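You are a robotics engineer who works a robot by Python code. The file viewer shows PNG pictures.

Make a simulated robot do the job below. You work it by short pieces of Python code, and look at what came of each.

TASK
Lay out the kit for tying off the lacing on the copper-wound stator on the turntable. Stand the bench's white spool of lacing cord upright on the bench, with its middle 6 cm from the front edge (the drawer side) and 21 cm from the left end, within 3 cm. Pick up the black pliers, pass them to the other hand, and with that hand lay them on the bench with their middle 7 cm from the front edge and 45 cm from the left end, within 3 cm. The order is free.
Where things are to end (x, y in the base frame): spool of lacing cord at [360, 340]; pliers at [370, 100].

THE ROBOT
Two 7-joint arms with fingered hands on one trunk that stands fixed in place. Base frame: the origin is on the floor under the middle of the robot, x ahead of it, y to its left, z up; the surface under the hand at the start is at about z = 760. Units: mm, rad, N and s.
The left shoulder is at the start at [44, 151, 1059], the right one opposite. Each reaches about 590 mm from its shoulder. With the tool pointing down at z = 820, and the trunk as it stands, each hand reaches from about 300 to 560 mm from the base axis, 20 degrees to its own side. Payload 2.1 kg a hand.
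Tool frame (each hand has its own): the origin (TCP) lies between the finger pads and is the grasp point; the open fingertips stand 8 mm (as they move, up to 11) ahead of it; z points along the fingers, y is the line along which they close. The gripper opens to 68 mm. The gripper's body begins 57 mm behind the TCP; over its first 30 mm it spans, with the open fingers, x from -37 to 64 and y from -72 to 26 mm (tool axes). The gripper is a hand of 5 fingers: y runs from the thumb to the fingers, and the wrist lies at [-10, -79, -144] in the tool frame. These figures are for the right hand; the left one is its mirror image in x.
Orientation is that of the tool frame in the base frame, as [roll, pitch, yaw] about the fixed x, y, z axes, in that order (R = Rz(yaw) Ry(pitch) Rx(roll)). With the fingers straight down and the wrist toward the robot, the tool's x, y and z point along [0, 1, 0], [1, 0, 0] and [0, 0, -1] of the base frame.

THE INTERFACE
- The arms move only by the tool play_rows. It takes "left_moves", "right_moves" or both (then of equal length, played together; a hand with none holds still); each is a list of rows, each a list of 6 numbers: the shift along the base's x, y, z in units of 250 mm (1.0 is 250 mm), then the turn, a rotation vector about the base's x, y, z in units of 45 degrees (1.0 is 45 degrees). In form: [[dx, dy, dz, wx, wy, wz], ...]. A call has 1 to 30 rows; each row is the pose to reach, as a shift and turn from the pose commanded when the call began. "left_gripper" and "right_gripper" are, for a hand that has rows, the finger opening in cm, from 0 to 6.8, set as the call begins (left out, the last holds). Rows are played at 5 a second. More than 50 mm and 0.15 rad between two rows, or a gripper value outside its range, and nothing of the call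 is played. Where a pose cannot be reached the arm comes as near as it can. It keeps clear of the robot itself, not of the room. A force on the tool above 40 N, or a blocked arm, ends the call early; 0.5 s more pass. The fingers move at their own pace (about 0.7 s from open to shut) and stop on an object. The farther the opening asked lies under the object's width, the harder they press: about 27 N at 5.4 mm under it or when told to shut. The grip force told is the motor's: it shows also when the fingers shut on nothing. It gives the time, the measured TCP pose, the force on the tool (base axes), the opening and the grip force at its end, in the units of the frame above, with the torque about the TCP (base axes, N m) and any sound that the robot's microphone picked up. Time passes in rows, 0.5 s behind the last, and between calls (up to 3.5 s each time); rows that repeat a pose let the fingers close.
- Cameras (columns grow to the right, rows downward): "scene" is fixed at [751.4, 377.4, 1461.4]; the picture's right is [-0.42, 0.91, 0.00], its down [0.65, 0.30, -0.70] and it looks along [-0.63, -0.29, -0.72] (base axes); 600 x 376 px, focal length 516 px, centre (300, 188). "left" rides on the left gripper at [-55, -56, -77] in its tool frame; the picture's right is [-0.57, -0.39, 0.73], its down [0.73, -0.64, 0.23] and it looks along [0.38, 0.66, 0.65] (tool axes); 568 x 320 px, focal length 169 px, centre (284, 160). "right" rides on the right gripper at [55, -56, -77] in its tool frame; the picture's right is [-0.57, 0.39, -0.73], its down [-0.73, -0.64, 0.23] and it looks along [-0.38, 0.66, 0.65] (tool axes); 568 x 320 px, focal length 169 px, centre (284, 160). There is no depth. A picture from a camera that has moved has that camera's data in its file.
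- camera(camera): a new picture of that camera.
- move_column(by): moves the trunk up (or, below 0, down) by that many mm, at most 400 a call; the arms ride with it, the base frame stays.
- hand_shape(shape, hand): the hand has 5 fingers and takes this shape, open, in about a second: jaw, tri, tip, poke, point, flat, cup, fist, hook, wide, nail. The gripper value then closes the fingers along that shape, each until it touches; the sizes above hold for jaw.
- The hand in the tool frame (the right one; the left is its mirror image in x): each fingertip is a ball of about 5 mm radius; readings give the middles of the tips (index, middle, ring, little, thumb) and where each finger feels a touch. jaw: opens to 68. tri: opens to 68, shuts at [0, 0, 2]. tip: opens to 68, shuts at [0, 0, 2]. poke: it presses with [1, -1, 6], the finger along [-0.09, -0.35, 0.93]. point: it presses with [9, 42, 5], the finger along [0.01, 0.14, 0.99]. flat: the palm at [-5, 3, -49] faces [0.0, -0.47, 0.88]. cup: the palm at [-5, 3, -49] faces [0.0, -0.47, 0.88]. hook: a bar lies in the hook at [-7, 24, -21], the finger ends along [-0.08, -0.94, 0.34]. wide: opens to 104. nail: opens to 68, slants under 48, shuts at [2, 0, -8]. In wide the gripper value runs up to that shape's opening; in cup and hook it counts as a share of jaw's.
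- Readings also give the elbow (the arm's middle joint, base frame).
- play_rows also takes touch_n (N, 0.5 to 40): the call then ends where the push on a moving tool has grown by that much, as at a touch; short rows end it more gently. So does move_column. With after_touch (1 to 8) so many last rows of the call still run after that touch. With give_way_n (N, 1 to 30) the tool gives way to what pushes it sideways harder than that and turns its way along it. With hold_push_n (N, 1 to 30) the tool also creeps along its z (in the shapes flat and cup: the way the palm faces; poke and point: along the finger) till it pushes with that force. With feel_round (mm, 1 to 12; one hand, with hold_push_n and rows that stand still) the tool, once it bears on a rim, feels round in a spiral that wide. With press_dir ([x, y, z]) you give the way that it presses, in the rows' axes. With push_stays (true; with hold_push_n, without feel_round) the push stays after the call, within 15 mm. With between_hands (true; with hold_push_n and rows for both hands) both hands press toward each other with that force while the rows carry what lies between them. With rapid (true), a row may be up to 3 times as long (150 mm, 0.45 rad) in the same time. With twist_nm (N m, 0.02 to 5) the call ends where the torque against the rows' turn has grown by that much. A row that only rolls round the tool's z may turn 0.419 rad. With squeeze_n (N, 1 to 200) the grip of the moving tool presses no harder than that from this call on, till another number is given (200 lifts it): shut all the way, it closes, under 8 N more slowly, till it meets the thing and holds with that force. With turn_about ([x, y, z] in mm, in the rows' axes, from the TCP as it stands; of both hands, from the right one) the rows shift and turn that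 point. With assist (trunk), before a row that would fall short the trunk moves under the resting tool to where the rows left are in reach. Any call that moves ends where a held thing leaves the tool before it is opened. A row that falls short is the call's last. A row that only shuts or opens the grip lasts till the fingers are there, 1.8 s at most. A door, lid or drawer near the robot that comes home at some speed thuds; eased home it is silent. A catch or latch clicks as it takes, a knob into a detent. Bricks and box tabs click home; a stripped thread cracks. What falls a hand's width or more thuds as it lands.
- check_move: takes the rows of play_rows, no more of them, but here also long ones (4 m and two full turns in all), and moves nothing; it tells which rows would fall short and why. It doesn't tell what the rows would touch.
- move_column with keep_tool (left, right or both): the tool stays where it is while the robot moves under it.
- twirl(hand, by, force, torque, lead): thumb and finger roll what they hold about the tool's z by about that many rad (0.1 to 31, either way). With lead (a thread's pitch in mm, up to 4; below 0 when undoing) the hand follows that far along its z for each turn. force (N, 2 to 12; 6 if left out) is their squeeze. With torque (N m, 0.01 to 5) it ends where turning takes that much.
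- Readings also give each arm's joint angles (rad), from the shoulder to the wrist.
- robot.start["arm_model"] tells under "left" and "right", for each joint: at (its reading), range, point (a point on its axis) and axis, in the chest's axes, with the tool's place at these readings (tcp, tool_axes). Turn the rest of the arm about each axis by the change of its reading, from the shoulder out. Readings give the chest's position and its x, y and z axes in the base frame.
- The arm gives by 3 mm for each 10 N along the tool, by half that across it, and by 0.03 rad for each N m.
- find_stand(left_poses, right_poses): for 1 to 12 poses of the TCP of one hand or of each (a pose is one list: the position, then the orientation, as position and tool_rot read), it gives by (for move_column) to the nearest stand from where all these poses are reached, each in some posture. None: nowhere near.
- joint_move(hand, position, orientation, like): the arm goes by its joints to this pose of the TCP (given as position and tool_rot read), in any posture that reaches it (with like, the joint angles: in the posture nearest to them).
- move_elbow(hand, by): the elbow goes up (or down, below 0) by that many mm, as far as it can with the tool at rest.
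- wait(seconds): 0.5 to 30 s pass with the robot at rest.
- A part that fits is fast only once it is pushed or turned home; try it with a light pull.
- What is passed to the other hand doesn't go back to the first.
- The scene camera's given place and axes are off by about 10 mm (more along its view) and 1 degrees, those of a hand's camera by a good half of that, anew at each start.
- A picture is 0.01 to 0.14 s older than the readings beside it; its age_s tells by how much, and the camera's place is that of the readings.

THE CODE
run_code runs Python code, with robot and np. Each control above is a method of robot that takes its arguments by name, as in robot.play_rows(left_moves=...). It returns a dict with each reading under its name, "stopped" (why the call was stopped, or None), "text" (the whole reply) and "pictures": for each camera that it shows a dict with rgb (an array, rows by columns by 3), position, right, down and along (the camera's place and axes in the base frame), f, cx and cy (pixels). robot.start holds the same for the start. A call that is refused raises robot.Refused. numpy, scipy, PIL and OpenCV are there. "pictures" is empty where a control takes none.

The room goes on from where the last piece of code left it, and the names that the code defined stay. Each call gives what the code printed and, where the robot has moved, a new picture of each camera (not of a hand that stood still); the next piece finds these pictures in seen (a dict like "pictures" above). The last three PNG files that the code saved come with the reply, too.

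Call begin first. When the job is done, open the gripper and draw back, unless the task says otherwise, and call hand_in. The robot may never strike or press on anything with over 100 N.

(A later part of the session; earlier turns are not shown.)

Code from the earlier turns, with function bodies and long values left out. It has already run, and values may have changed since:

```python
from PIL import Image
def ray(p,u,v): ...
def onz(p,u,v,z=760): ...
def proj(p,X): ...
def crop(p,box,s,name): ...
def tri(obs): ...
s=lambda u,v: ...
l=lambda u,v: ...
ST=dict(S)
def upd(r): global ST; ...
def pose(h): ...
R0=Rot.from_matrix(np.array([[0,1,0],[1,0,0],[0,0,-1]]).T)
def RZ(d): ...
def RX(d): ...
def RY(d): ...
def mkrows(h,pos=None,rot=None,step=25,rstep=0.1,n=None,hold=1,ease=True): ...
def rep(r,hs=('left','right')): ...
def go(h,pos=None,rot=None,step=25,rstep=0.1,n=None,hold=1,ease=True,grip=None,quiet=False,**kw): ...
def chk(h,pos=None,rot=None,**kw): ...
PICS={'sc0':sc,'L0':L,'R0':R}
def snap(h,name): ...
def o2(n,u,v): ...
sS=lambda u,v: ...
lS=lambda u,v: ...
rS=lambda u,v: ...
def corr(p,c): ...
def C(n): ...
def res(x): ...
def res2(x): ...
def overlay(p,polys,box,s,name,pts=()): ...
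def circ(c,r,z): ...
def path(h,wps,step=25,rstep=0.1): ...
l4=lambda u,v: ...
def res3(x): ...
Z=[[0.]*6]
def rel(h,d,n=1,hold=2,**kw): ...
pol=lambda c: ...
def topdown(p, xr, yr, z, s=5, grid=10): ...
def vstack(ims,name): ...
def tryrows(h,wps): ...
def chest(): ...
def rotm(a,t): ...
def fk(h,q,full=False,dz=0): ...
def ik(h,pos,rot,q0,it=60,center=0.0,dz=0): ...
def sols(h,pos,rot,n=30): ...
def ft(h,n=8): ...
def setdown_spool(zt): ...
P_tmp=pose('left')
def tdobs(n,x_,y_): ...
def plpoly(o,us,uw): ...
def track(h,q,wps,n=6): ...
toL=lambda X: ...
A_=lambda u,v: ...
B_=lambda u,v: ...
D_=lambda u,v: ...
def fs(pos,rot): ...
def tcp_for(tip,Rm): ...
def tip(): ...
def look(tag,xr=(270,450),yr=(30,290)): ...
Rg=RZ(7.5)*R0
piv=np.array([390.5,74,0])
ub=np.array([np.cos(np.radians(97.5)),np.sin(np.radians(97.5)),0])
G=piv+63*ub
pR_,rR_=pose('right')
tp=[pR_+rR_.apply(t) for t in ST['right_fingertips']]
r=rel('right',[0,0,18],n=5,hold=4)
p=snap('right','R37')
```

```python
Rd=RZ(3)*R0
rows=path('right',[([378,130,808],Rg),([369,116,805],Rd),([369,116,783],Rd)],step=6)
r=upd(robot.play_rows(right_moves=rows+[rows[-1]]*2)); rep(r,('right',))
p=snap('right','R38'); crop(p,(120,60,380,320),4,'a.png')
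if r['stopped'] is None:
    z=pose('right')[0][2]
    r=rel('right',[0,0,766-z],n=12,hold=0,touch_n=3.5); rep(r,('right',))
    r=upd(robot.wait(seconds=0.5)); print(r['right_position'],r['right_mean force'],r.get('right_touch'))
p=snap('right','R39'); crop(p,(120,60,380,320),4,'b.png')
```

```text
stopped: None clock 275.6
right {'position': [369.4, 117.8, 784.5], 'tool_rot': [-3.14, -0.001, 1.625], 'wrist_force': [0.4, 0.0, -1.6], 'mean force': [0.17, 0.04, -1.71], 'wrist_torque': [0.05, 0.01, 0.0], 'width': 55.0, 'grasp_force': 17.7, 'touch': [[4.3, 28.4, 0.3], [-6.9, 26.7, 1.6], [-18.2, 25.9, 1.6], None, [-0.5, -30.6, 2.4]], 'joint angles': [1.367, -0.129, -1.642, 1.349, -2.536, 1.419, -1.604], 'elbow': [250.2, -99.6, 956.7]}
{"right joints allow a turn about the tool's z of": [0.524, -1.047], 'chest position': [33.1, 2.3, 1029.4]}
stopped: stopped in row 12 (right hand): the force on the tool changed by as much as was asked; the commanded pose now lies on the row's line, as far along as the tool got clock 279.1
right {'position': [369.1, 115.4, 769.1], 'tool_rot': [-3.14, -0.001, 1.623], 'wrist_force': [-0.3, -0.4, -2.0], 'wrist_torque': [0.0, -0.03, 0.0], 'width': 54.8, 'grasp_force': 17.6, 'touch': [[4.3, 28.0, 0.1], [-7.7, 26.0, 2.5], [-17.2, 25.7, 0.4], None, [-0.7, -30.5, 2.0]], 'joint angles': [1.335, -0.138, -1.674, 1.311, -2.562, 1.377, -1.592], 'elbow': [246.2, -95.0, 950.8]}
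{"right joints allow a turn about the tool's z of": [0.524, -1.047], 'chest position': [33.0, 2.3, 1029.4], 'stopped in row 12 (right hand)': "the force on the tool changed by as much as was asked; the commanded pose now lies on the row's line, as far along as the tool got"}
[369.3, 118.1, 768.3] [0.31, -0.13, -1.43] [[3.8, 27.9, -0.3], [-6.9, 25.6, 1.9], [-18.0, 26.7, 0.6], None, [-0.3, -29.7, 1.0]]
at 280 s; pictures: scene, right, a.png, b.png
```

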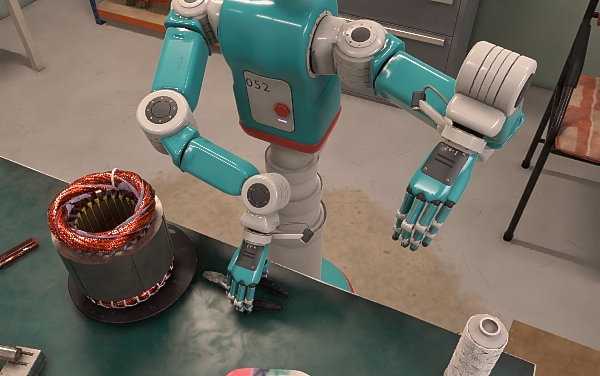

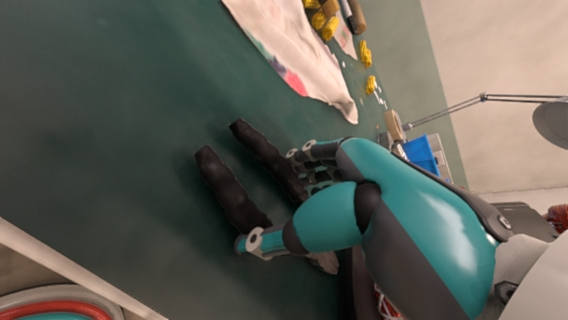

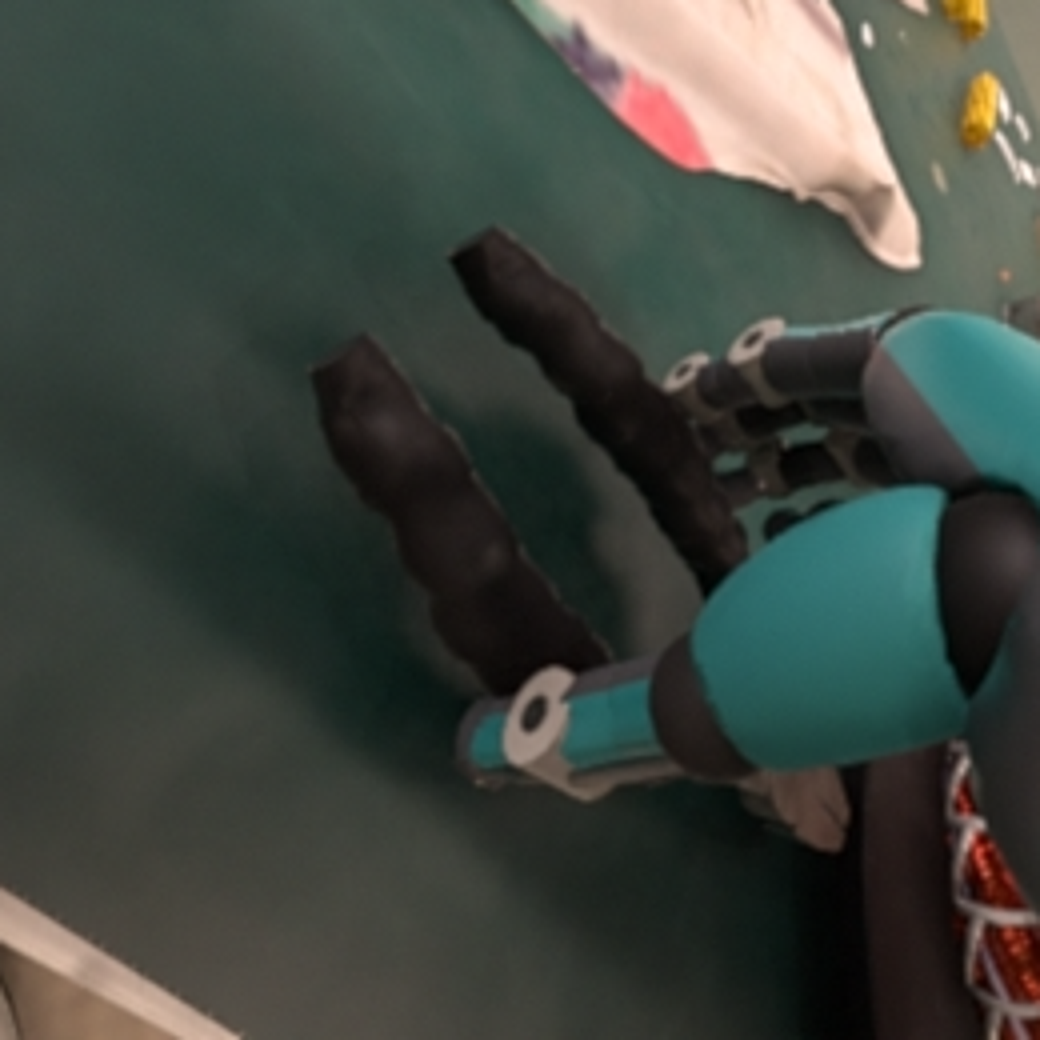

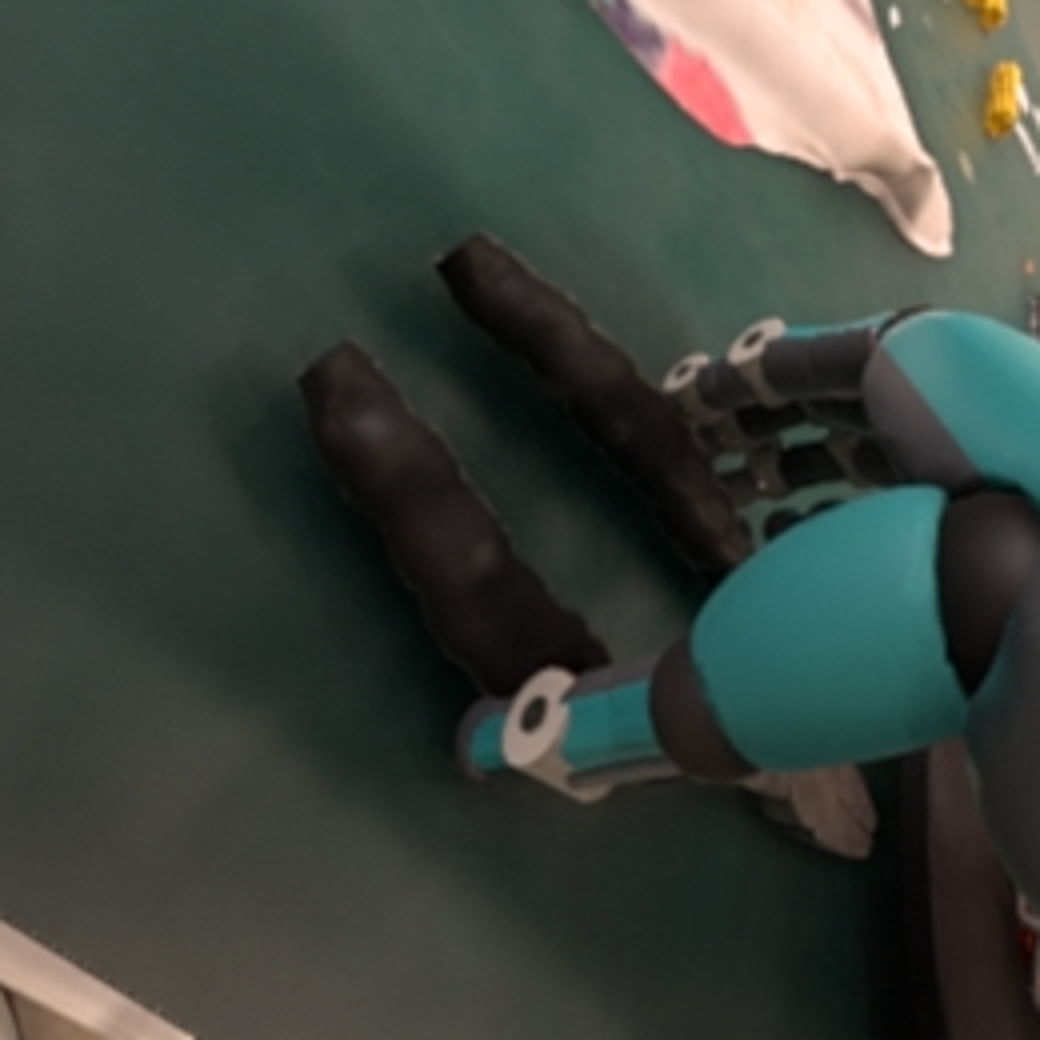

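```python
for i in range(4):
    r=rel('right',[0,0,-0.5],hold=3); print(r['right_position'],r['right_mean force'])
    if r['right_mean force'][2]>-0.4: break
r=upd(robot.play_rows(right_moves=Z*2,right_gripper=0,squeeze_n=4))
r=upd(robot.play_rows(right_moves=Z*4,right_gripper=8.0)); print(r['right_width'],r.get('right_touch'),r['right_fingertips'])
r=rel('right',[0,0,20],n=4,hold=0); print(r['stopped'])
r=go('right',[360,100,900],None,step=16,hold=1)
snap('left','L40');snap('scene','sc40');snap('right','R40')
vstack([topdown(C(n),(290,430),(-10,200),767,s=3) for n in ['L40','sc40','R40']],'a.png')
```

```text
[369.3, 117.8, 768.2] [0.22, 0.75, -0.33]
80.0 None [[4.0, 44.8, -2.6], [-7.8, 45.0, 0.2], [-17.4, 45.0, -2.8], [-29.0, 43.2, -16.7], [0.2, -45.2, -2.0]]
None
stopped: None clock 289.2
right {'position': [360.8, 98.7, 900.5], 'tool_rot': [-3.139, -0.001, 1.626], 'wrist_force': [-0.3, 0.6, 0.1], 'wrist_torque': [0.01, -0.02, 0.01], 'width': 80.0, 'grasp_force': 0.1, 'joint angles': [1.695, -0.023, -1.513, 1.616, -2.218, 1.621, -1.592], 'elbow': [265.0, -120.6, 1036.6]}
{"right joints allow a turn about the tool's z of": [0.873, -1.047], 'chest position': [31.7, 3.0, 1034.7]}
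at 290 s; pictures: scene, right, a.png
```

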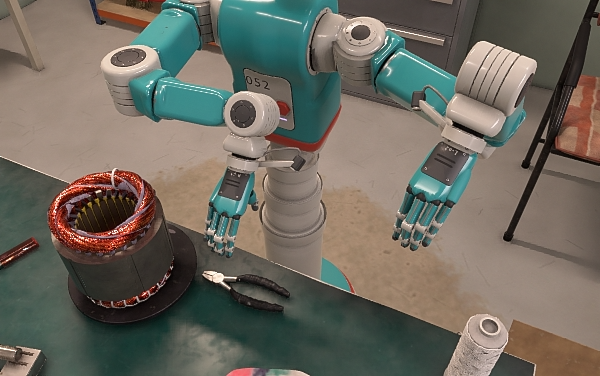

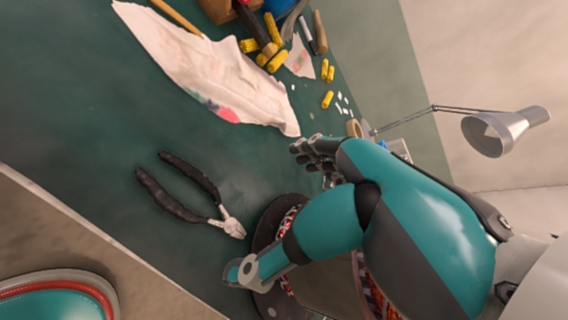

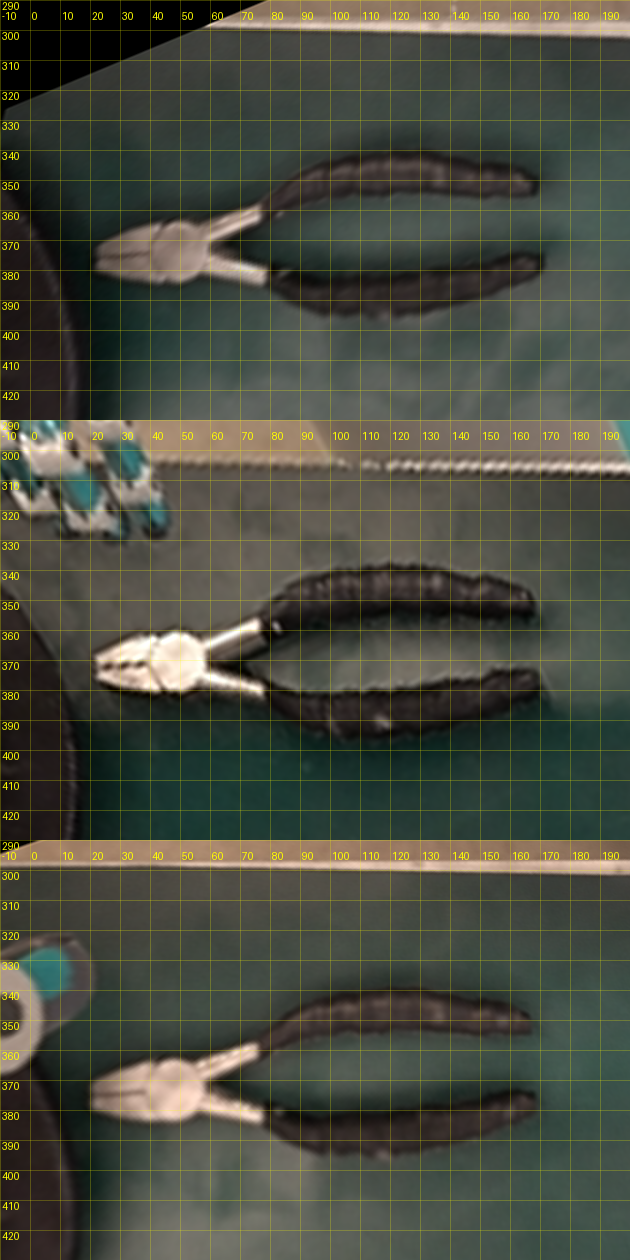

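```python
r=go('right',[345,80,1040],None,step=22,hold=0,quiet=True,squeeze_n=200); print(r['stopped'])
r=upd(robot.move_column(by=50,keep_tool='both')); print(r['stopped'],r['right_position'],r['left_position'])
r=go('right',[320,-200,1070],RZ(10)*R0,step=25,hold=0,quiet=True); print(r['stopped'],r['right_position'])
print(P_tmp[0], onz(C('sc40'),490,326,909))
Rs=P_tmp[1]; cs=P_tmp[0]*[1,1,0]
tryrows('left',[(cs+[0,0,985],Rs),(cs+[0,0,880],Rs),([360,335,900],RZ(5)*R0)])
r=go('left',cs+[0,0,985],Rs,step=20,hold=0,grip=6.8,quiet=True); print(r['stopped'])
r=go('left',cs+[0,0,932],Rs,step=12,hold=2); print(r['left_fingertips'])
snap('left','L41');snap('scene','sc41')
pL_,rL_=pose('left'); cc=cs+Rs.apply([1.5,0,0])
overlay(C('L41'),pol(cc),(220,100,480,320),4,'a.png',pts=[pL_+rL_.apply(t) for t in ST['left_fingertips']])
```

```text
None
None [343.9, 82.2, 1038.5] [349.0, 331.8, 1028.7]
None [317.7, -200.2, 1070.6]
[371.2 441.1 879.4] [367.69 443.45 909.  ]
left every row is in reach
left fingertips at the last pose, as now bent (base frame): [[399.0, 334.0, 898.0], [399.0, 345.0, 897.0], [398.0, 356.0, 900.0], [396.0, 367.0, 913.0], [322.0, 331.0, 899.0]]
None
stopped: None clock 303.1
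left {'position': [371.5, 441.8, 934.1], 'tool_rot': [3.138, 0.009, 1.743], 'wrist_force': [0.6, -0.3, 0.3], 'mean force': [0.59, 0.33, -0.45], 'wrist_torque': [-0.03, 0.02, -0.04], 'width': 61.8, 'grasp_force': 0.1, 'joint angles': [0.764, 1.257, -0.291, 1.166, 1.274, -1.18, -0.14], 'elbow': [107.3, 358.0, 1036.6]}
{"left joints allow a turn about the tool's z of": [0.524, -1.92], 'chest position': [25.1, 0.9, 1082.2]}
[[-4.1, 38.6, 2.3], [6.5, 39.0, 3.3], [17.7, 38.3, -0.3], [29.1, 38.0, -13.8], [-0.1, -38.7, 1.2]]
at 303 s; pictures: scene, right, left, a.png
```

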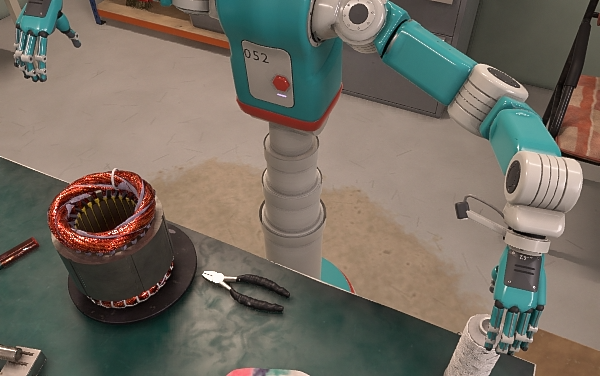

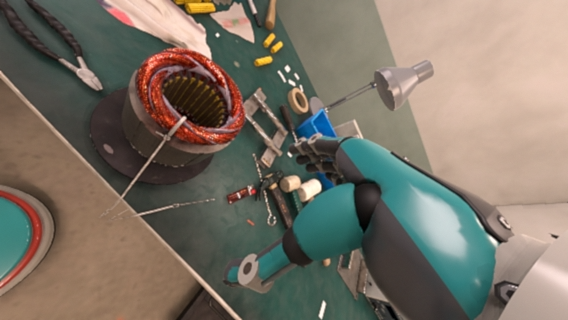

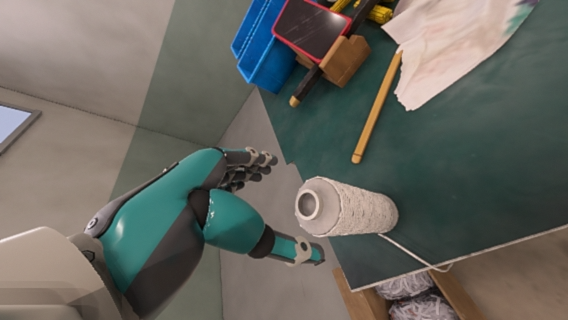

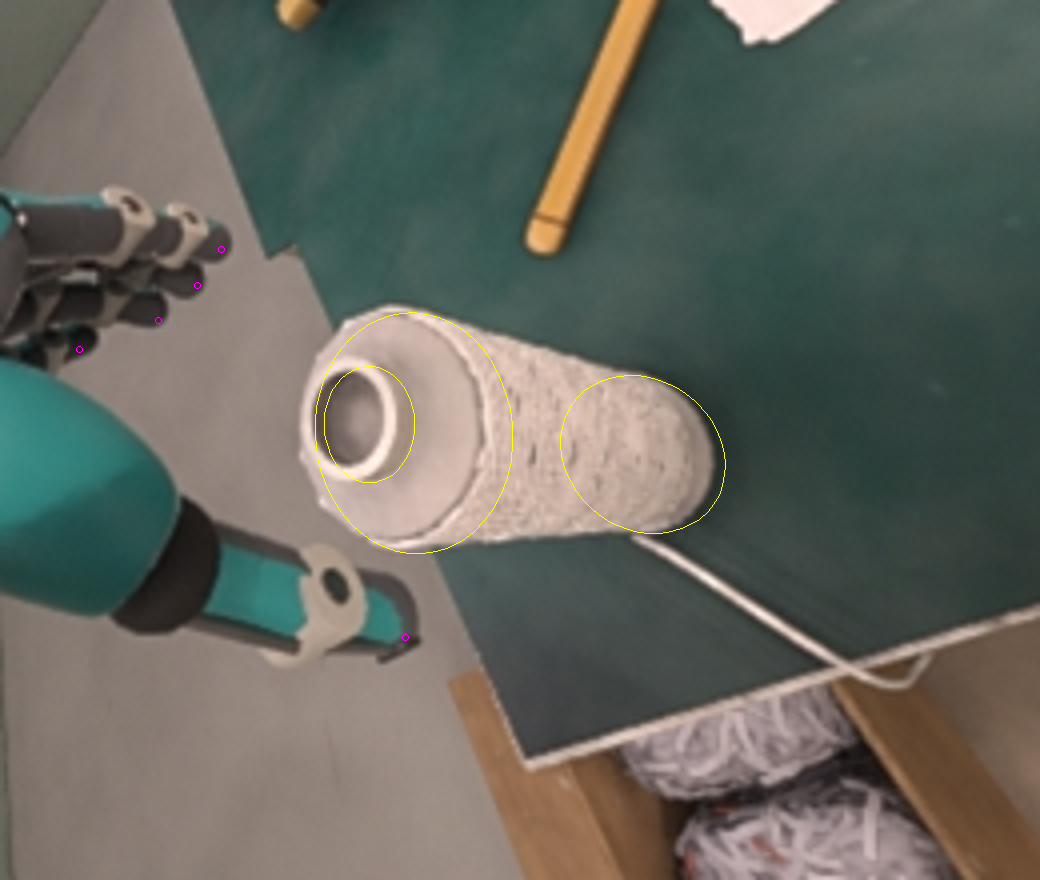

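```python
r=go('left',cs+[0.5,0,880],Rs,step=8,touch_n=4)
if r['stopped'] is None:
    r=upd(robot.play_rows(left_moves=Z*5,left_gripper=0,squeeze_n=5))
    r=upd(robot.play_rows(left_moves=Z*3,left_gripper=0,squeeze_n=16)); rep(r,('left',))
    pg,rg=pose('left')
    if sum(t is not None for t in r['left_touch'])>=3:
        r=rel('left',[0,0,16],n=4,hold=3); rep(r,('left',))
```

```text
stopped: None clock 308.4
left {'position': [371.9, 439.9, 877.2], 'tool_rot': [3.141, 0.01, 1.751], 'wrist_force': [-0.3, -0.5, -0.6], 'wrist_torque': [0.01, -0.02, -0.02], 'width': 61.8, 'grasp_force': 0.1, 'joint angles': [0.593, 1.206, -0.283, 1.133, 1.281, -1.004, -0.155], 'elbow': [103.3, 354.0, 1016.6]}
{"left joints allow a turn about the tool's z of": [0.524, -1.745], 'chest position': [25.1, 0.9, 1082.2]}
stopped: None clock 311.3
left {'position': [371.8, 439.8, 877.3], 'tool_rot': [3.141, 0.01, 1.751], 'wrist_force': [-0.7, 0.8, 0.1], 'mean force': [-0.83, -0.16, 0.14], 'wrist_torque': [-0.02, -0.03, 0.01], 'width': 38.0, 'grasp_force': 11.3, 'touch': [[-2.5, 22.7, 3.4], [6.6, 23.9, 2.3], [17.7, 20.2, 0.3], None, [-0.4, -24.2, 2.0]], 'joint angles': [0.595, 1.206, -0.283, 1.133, 1.281, -1.004, -0.155], 'elbow': [105.0, 354.3, 1018.8]}
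{"left joints allow a turn about the tool's z of": [0.524, -1.745], 'chest position': [24.9, 0.9, 1082.2]}
stopped: None clock 312.8
left {'position': [372.3, 440.7, 893.9], 'tool_rot': [3.141, 0.01, 1.751], 'wrist_force': [0.1, -0.4, -2.0], 'mean force': [-0.15, 0.05, -1.72], 'wrist_torque': [0.03, 0.01, 0.02], 'width': 36.8, 'grasp_force': 16.0, 'touch': [[-3.1, 22.7, 3.1], [5.6, 23.6, 3.2], [16.3, 19.7, 0.1], None, [0.1, -23.6, 2.0]], 'joint angles': [0.625, 1.229, -0.279, 1.161, 1.281, -1.051, -0.134], 'elbow': [103.2, 351.8, 1023.2]}
{"left joints allow a turn about the tool's z of": [0.524, -1.92], 'chest position': [26.1, 0.7, 1082.6]}
at 313 s; pictures: scene, left
```

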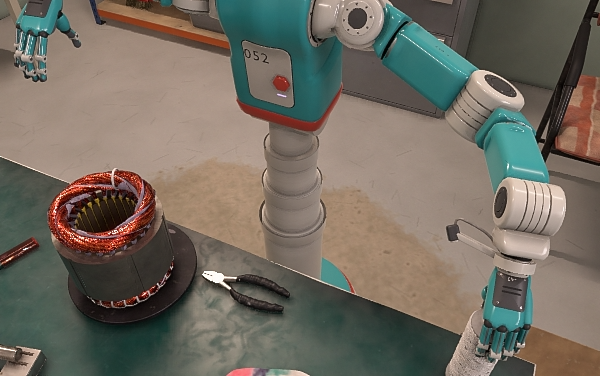

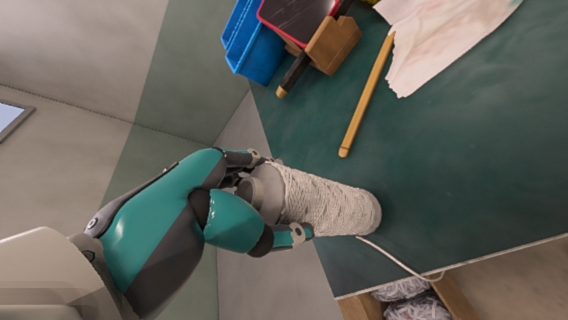

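```python
r=go('left',[360,334.5,893],RZ(-4)*rg,step=13,hold=1,quiet=True); print(r['stopped'],r['left_position'])
if r['stopped'] is None:
    r=go('left',[360,334.5,884],None,step=5,hold=1)
    ok=setdown_spool(877.3); print(ok)
```

```text
None [358.4, 334.9, 892.3]
stopped: None clock 317.7
left {'position': [362.3, 333.5, 884.6], 'tool_rot': [-3.14, 0.004, 1.678], 'wrist_force': [-0.1, 0.2, -1.1], 'wrist_torque': [-0.05, -0.01, 0.03], 'width': 36.5, 'grasp_force': 16.1, 'touch': [[-3.3, 23.0, 2.9], [5.7, 23.9, 2.9], [15.7, 19.5, -0.4], None, [-0.1, -22.8, 2.1]], 'joint angles': [0.346, 1.374, -0.318, 1.777, 1.103, -0.951, 0.461], 'elbow': [73.5, 361.5, 1042.0]}
{"left joints allow a turn about the tool's z of": [1.571, -2.618], 'chest position': [25.7, 1.7, 1085.2]}
stopped in row 8 (left hand): the force on the tool changed by as much as was asked; the commanded pose now lies on the row's line, as far along as the tool got [361.3, 333.4, 878.6]
[361.5, 333.3, 878.6] [-0.53, -0.36, -0.72] None
[361.0, 333.8, 878.6] [-0.14, -0.48, -0.84] None
[360.9, 333.2, 878.2] [-0.43, -0.32, 0.99] None
True
at 323 s; pictures: scene, left
```

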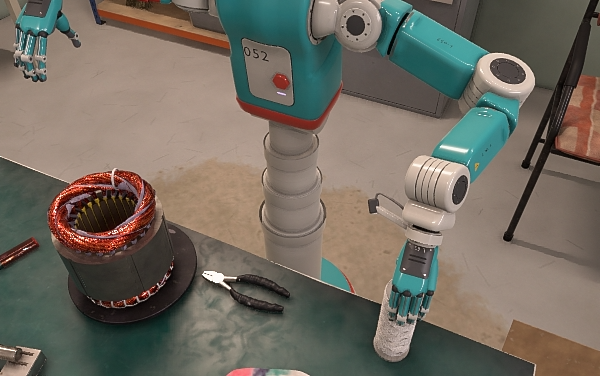

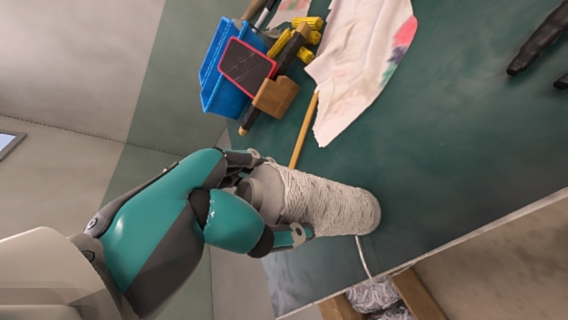

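```python
r=upd(robot.play_rows(left_moves=Z*2,left_gripper=0,squeeze_n=4))
r=upd(robot.play_rows(left_moves=Z*4,left_gripper=6.8)); print(r['left_width'],r.get('left_touch'))
p0=pose('left')[0]
r=go('left',p0+[0,0,90],None,step=10,hold=0,quiet=True); print(r['stopped'],r.get('heard'))
r=go('left',[270,300,1050],R0,step=22,hold=1,quiet=True,squeeze_n=200); print(r['stopped'],r['left_position'])
r=upd(robot.hand_shape(shape='jaw',hand='right'))
r=upd(robot.wait(seconds=4)); print(r.get('heard'),r['left_width'],r['right_width'])
snap('left','L50');snap('scene','sc50');snap('right','R50')
overlay(C('sc50'),pol([360,340])+[circ([370,100],30,767),circ([360,340],30,760)],(170,230,470,376),4,'a.png')
a=Image.fromarray(np.array(PICS['sc0']['rgb'],np.uint8)).crop((0,140,600,376));b=Image.fromarray(np.array(PICS['sc50']['rgb'],np.uint8)).crop((0,140,600,376))
vstack([a.resize((1200,472)),b.resize((1200,472))],'b.png')
vstack([topdown(C(n),(280,800),(-420,560),762,s=1.1,grid=100) for n in ['R3','R50']],'c.png')
```

```text
61.4 None
None None
None [269.5, 300.7, 1049.4]
None 61.4 64.0
at 340 s; pictures: scene, right, left, a.png, b.png, c.png
```

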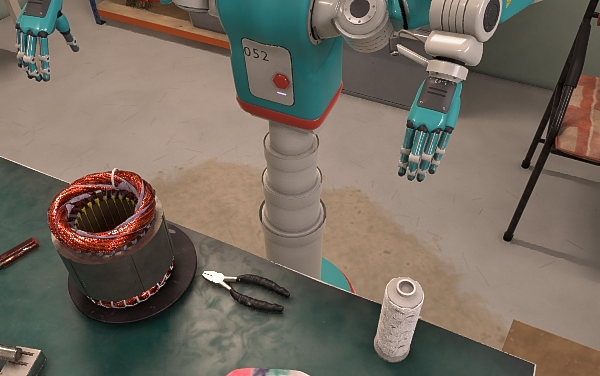

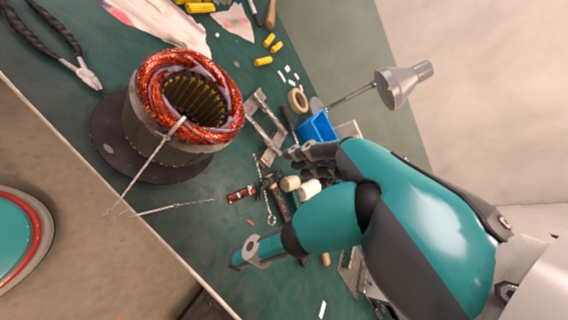

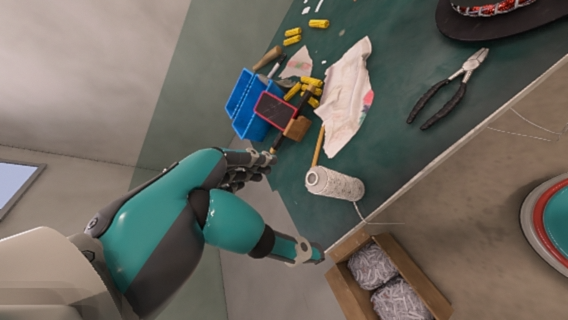

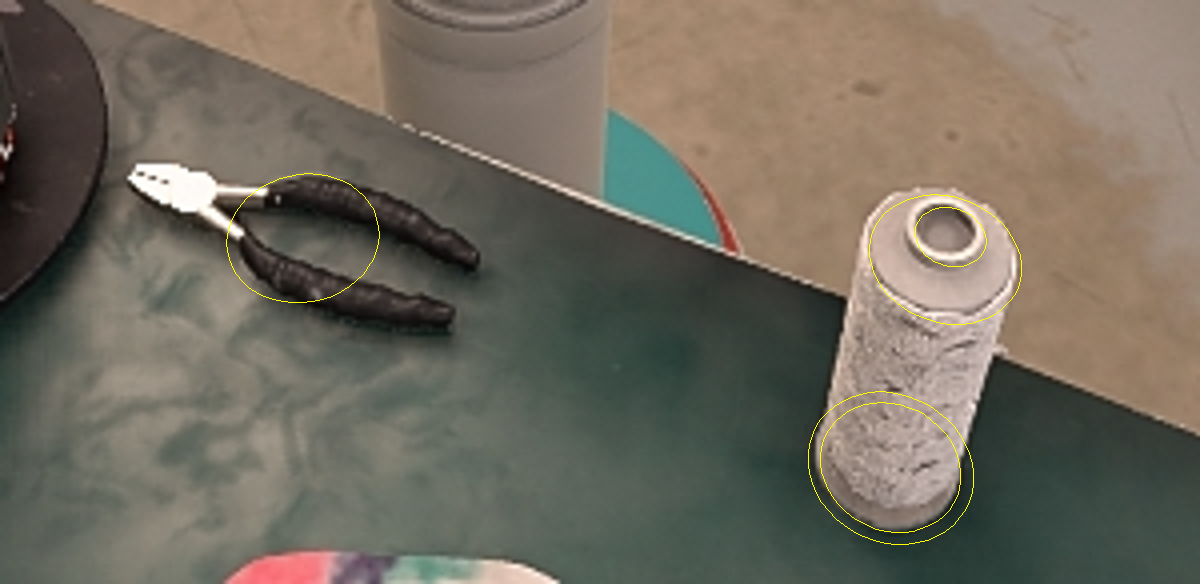

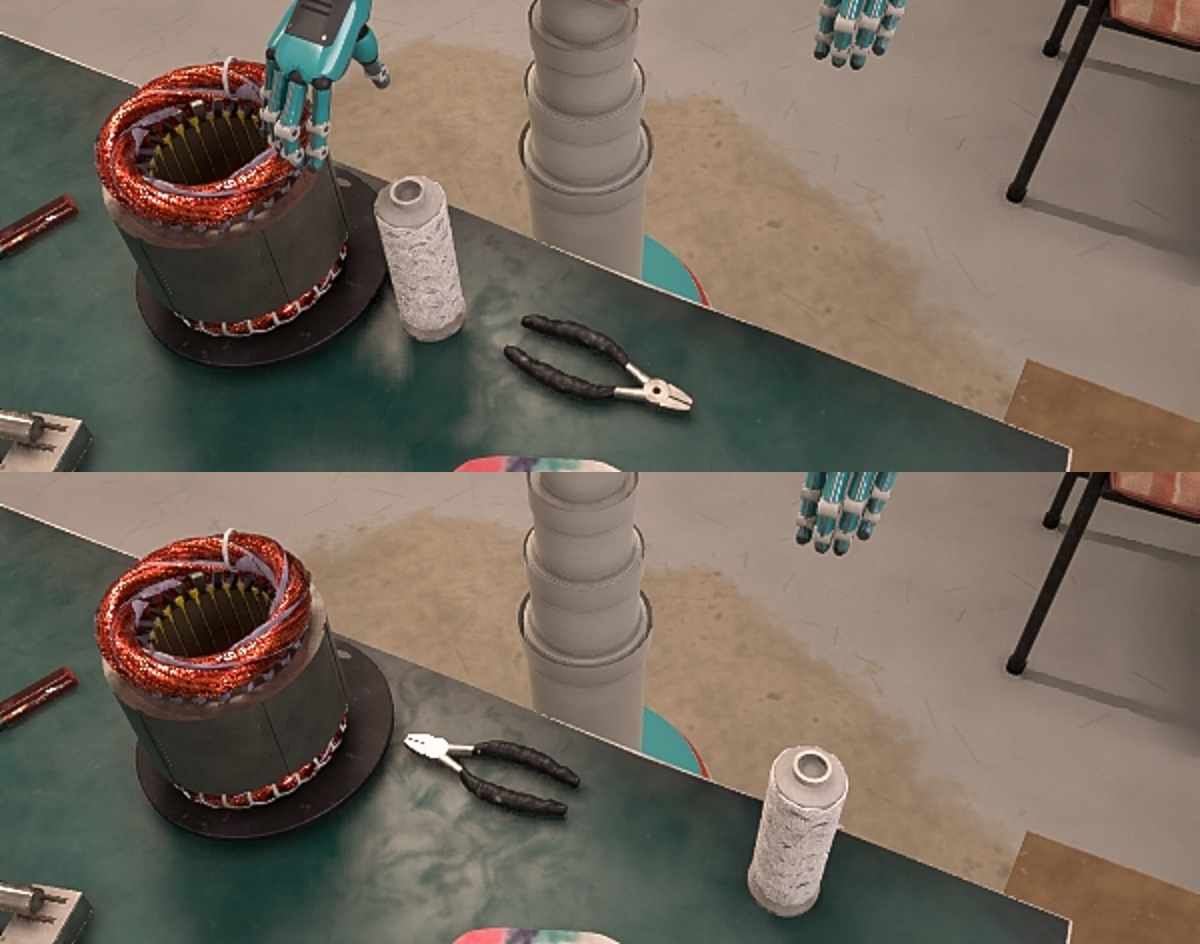

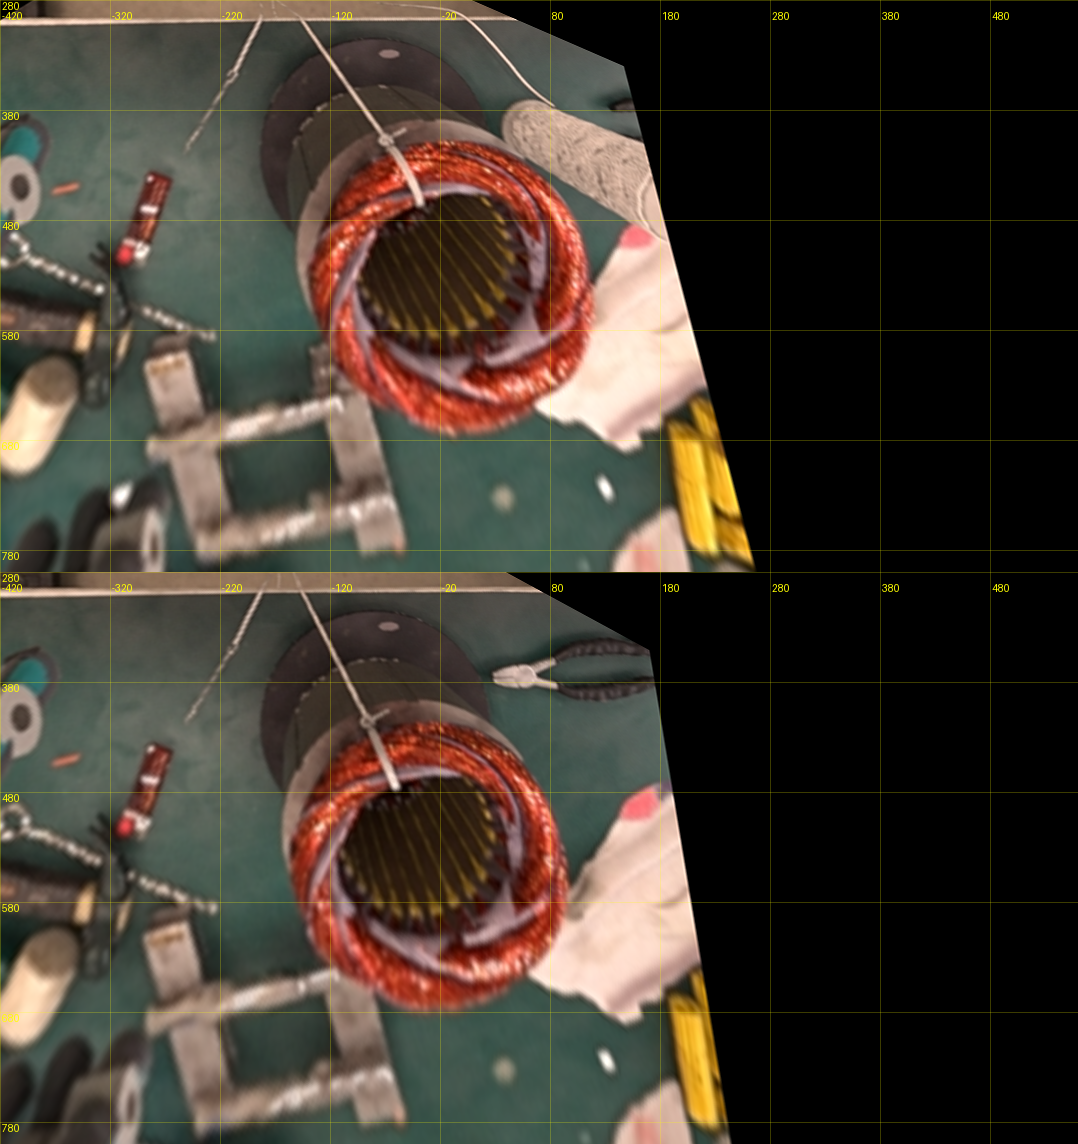

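Request:
hand_in()

```text
Handed in.
```

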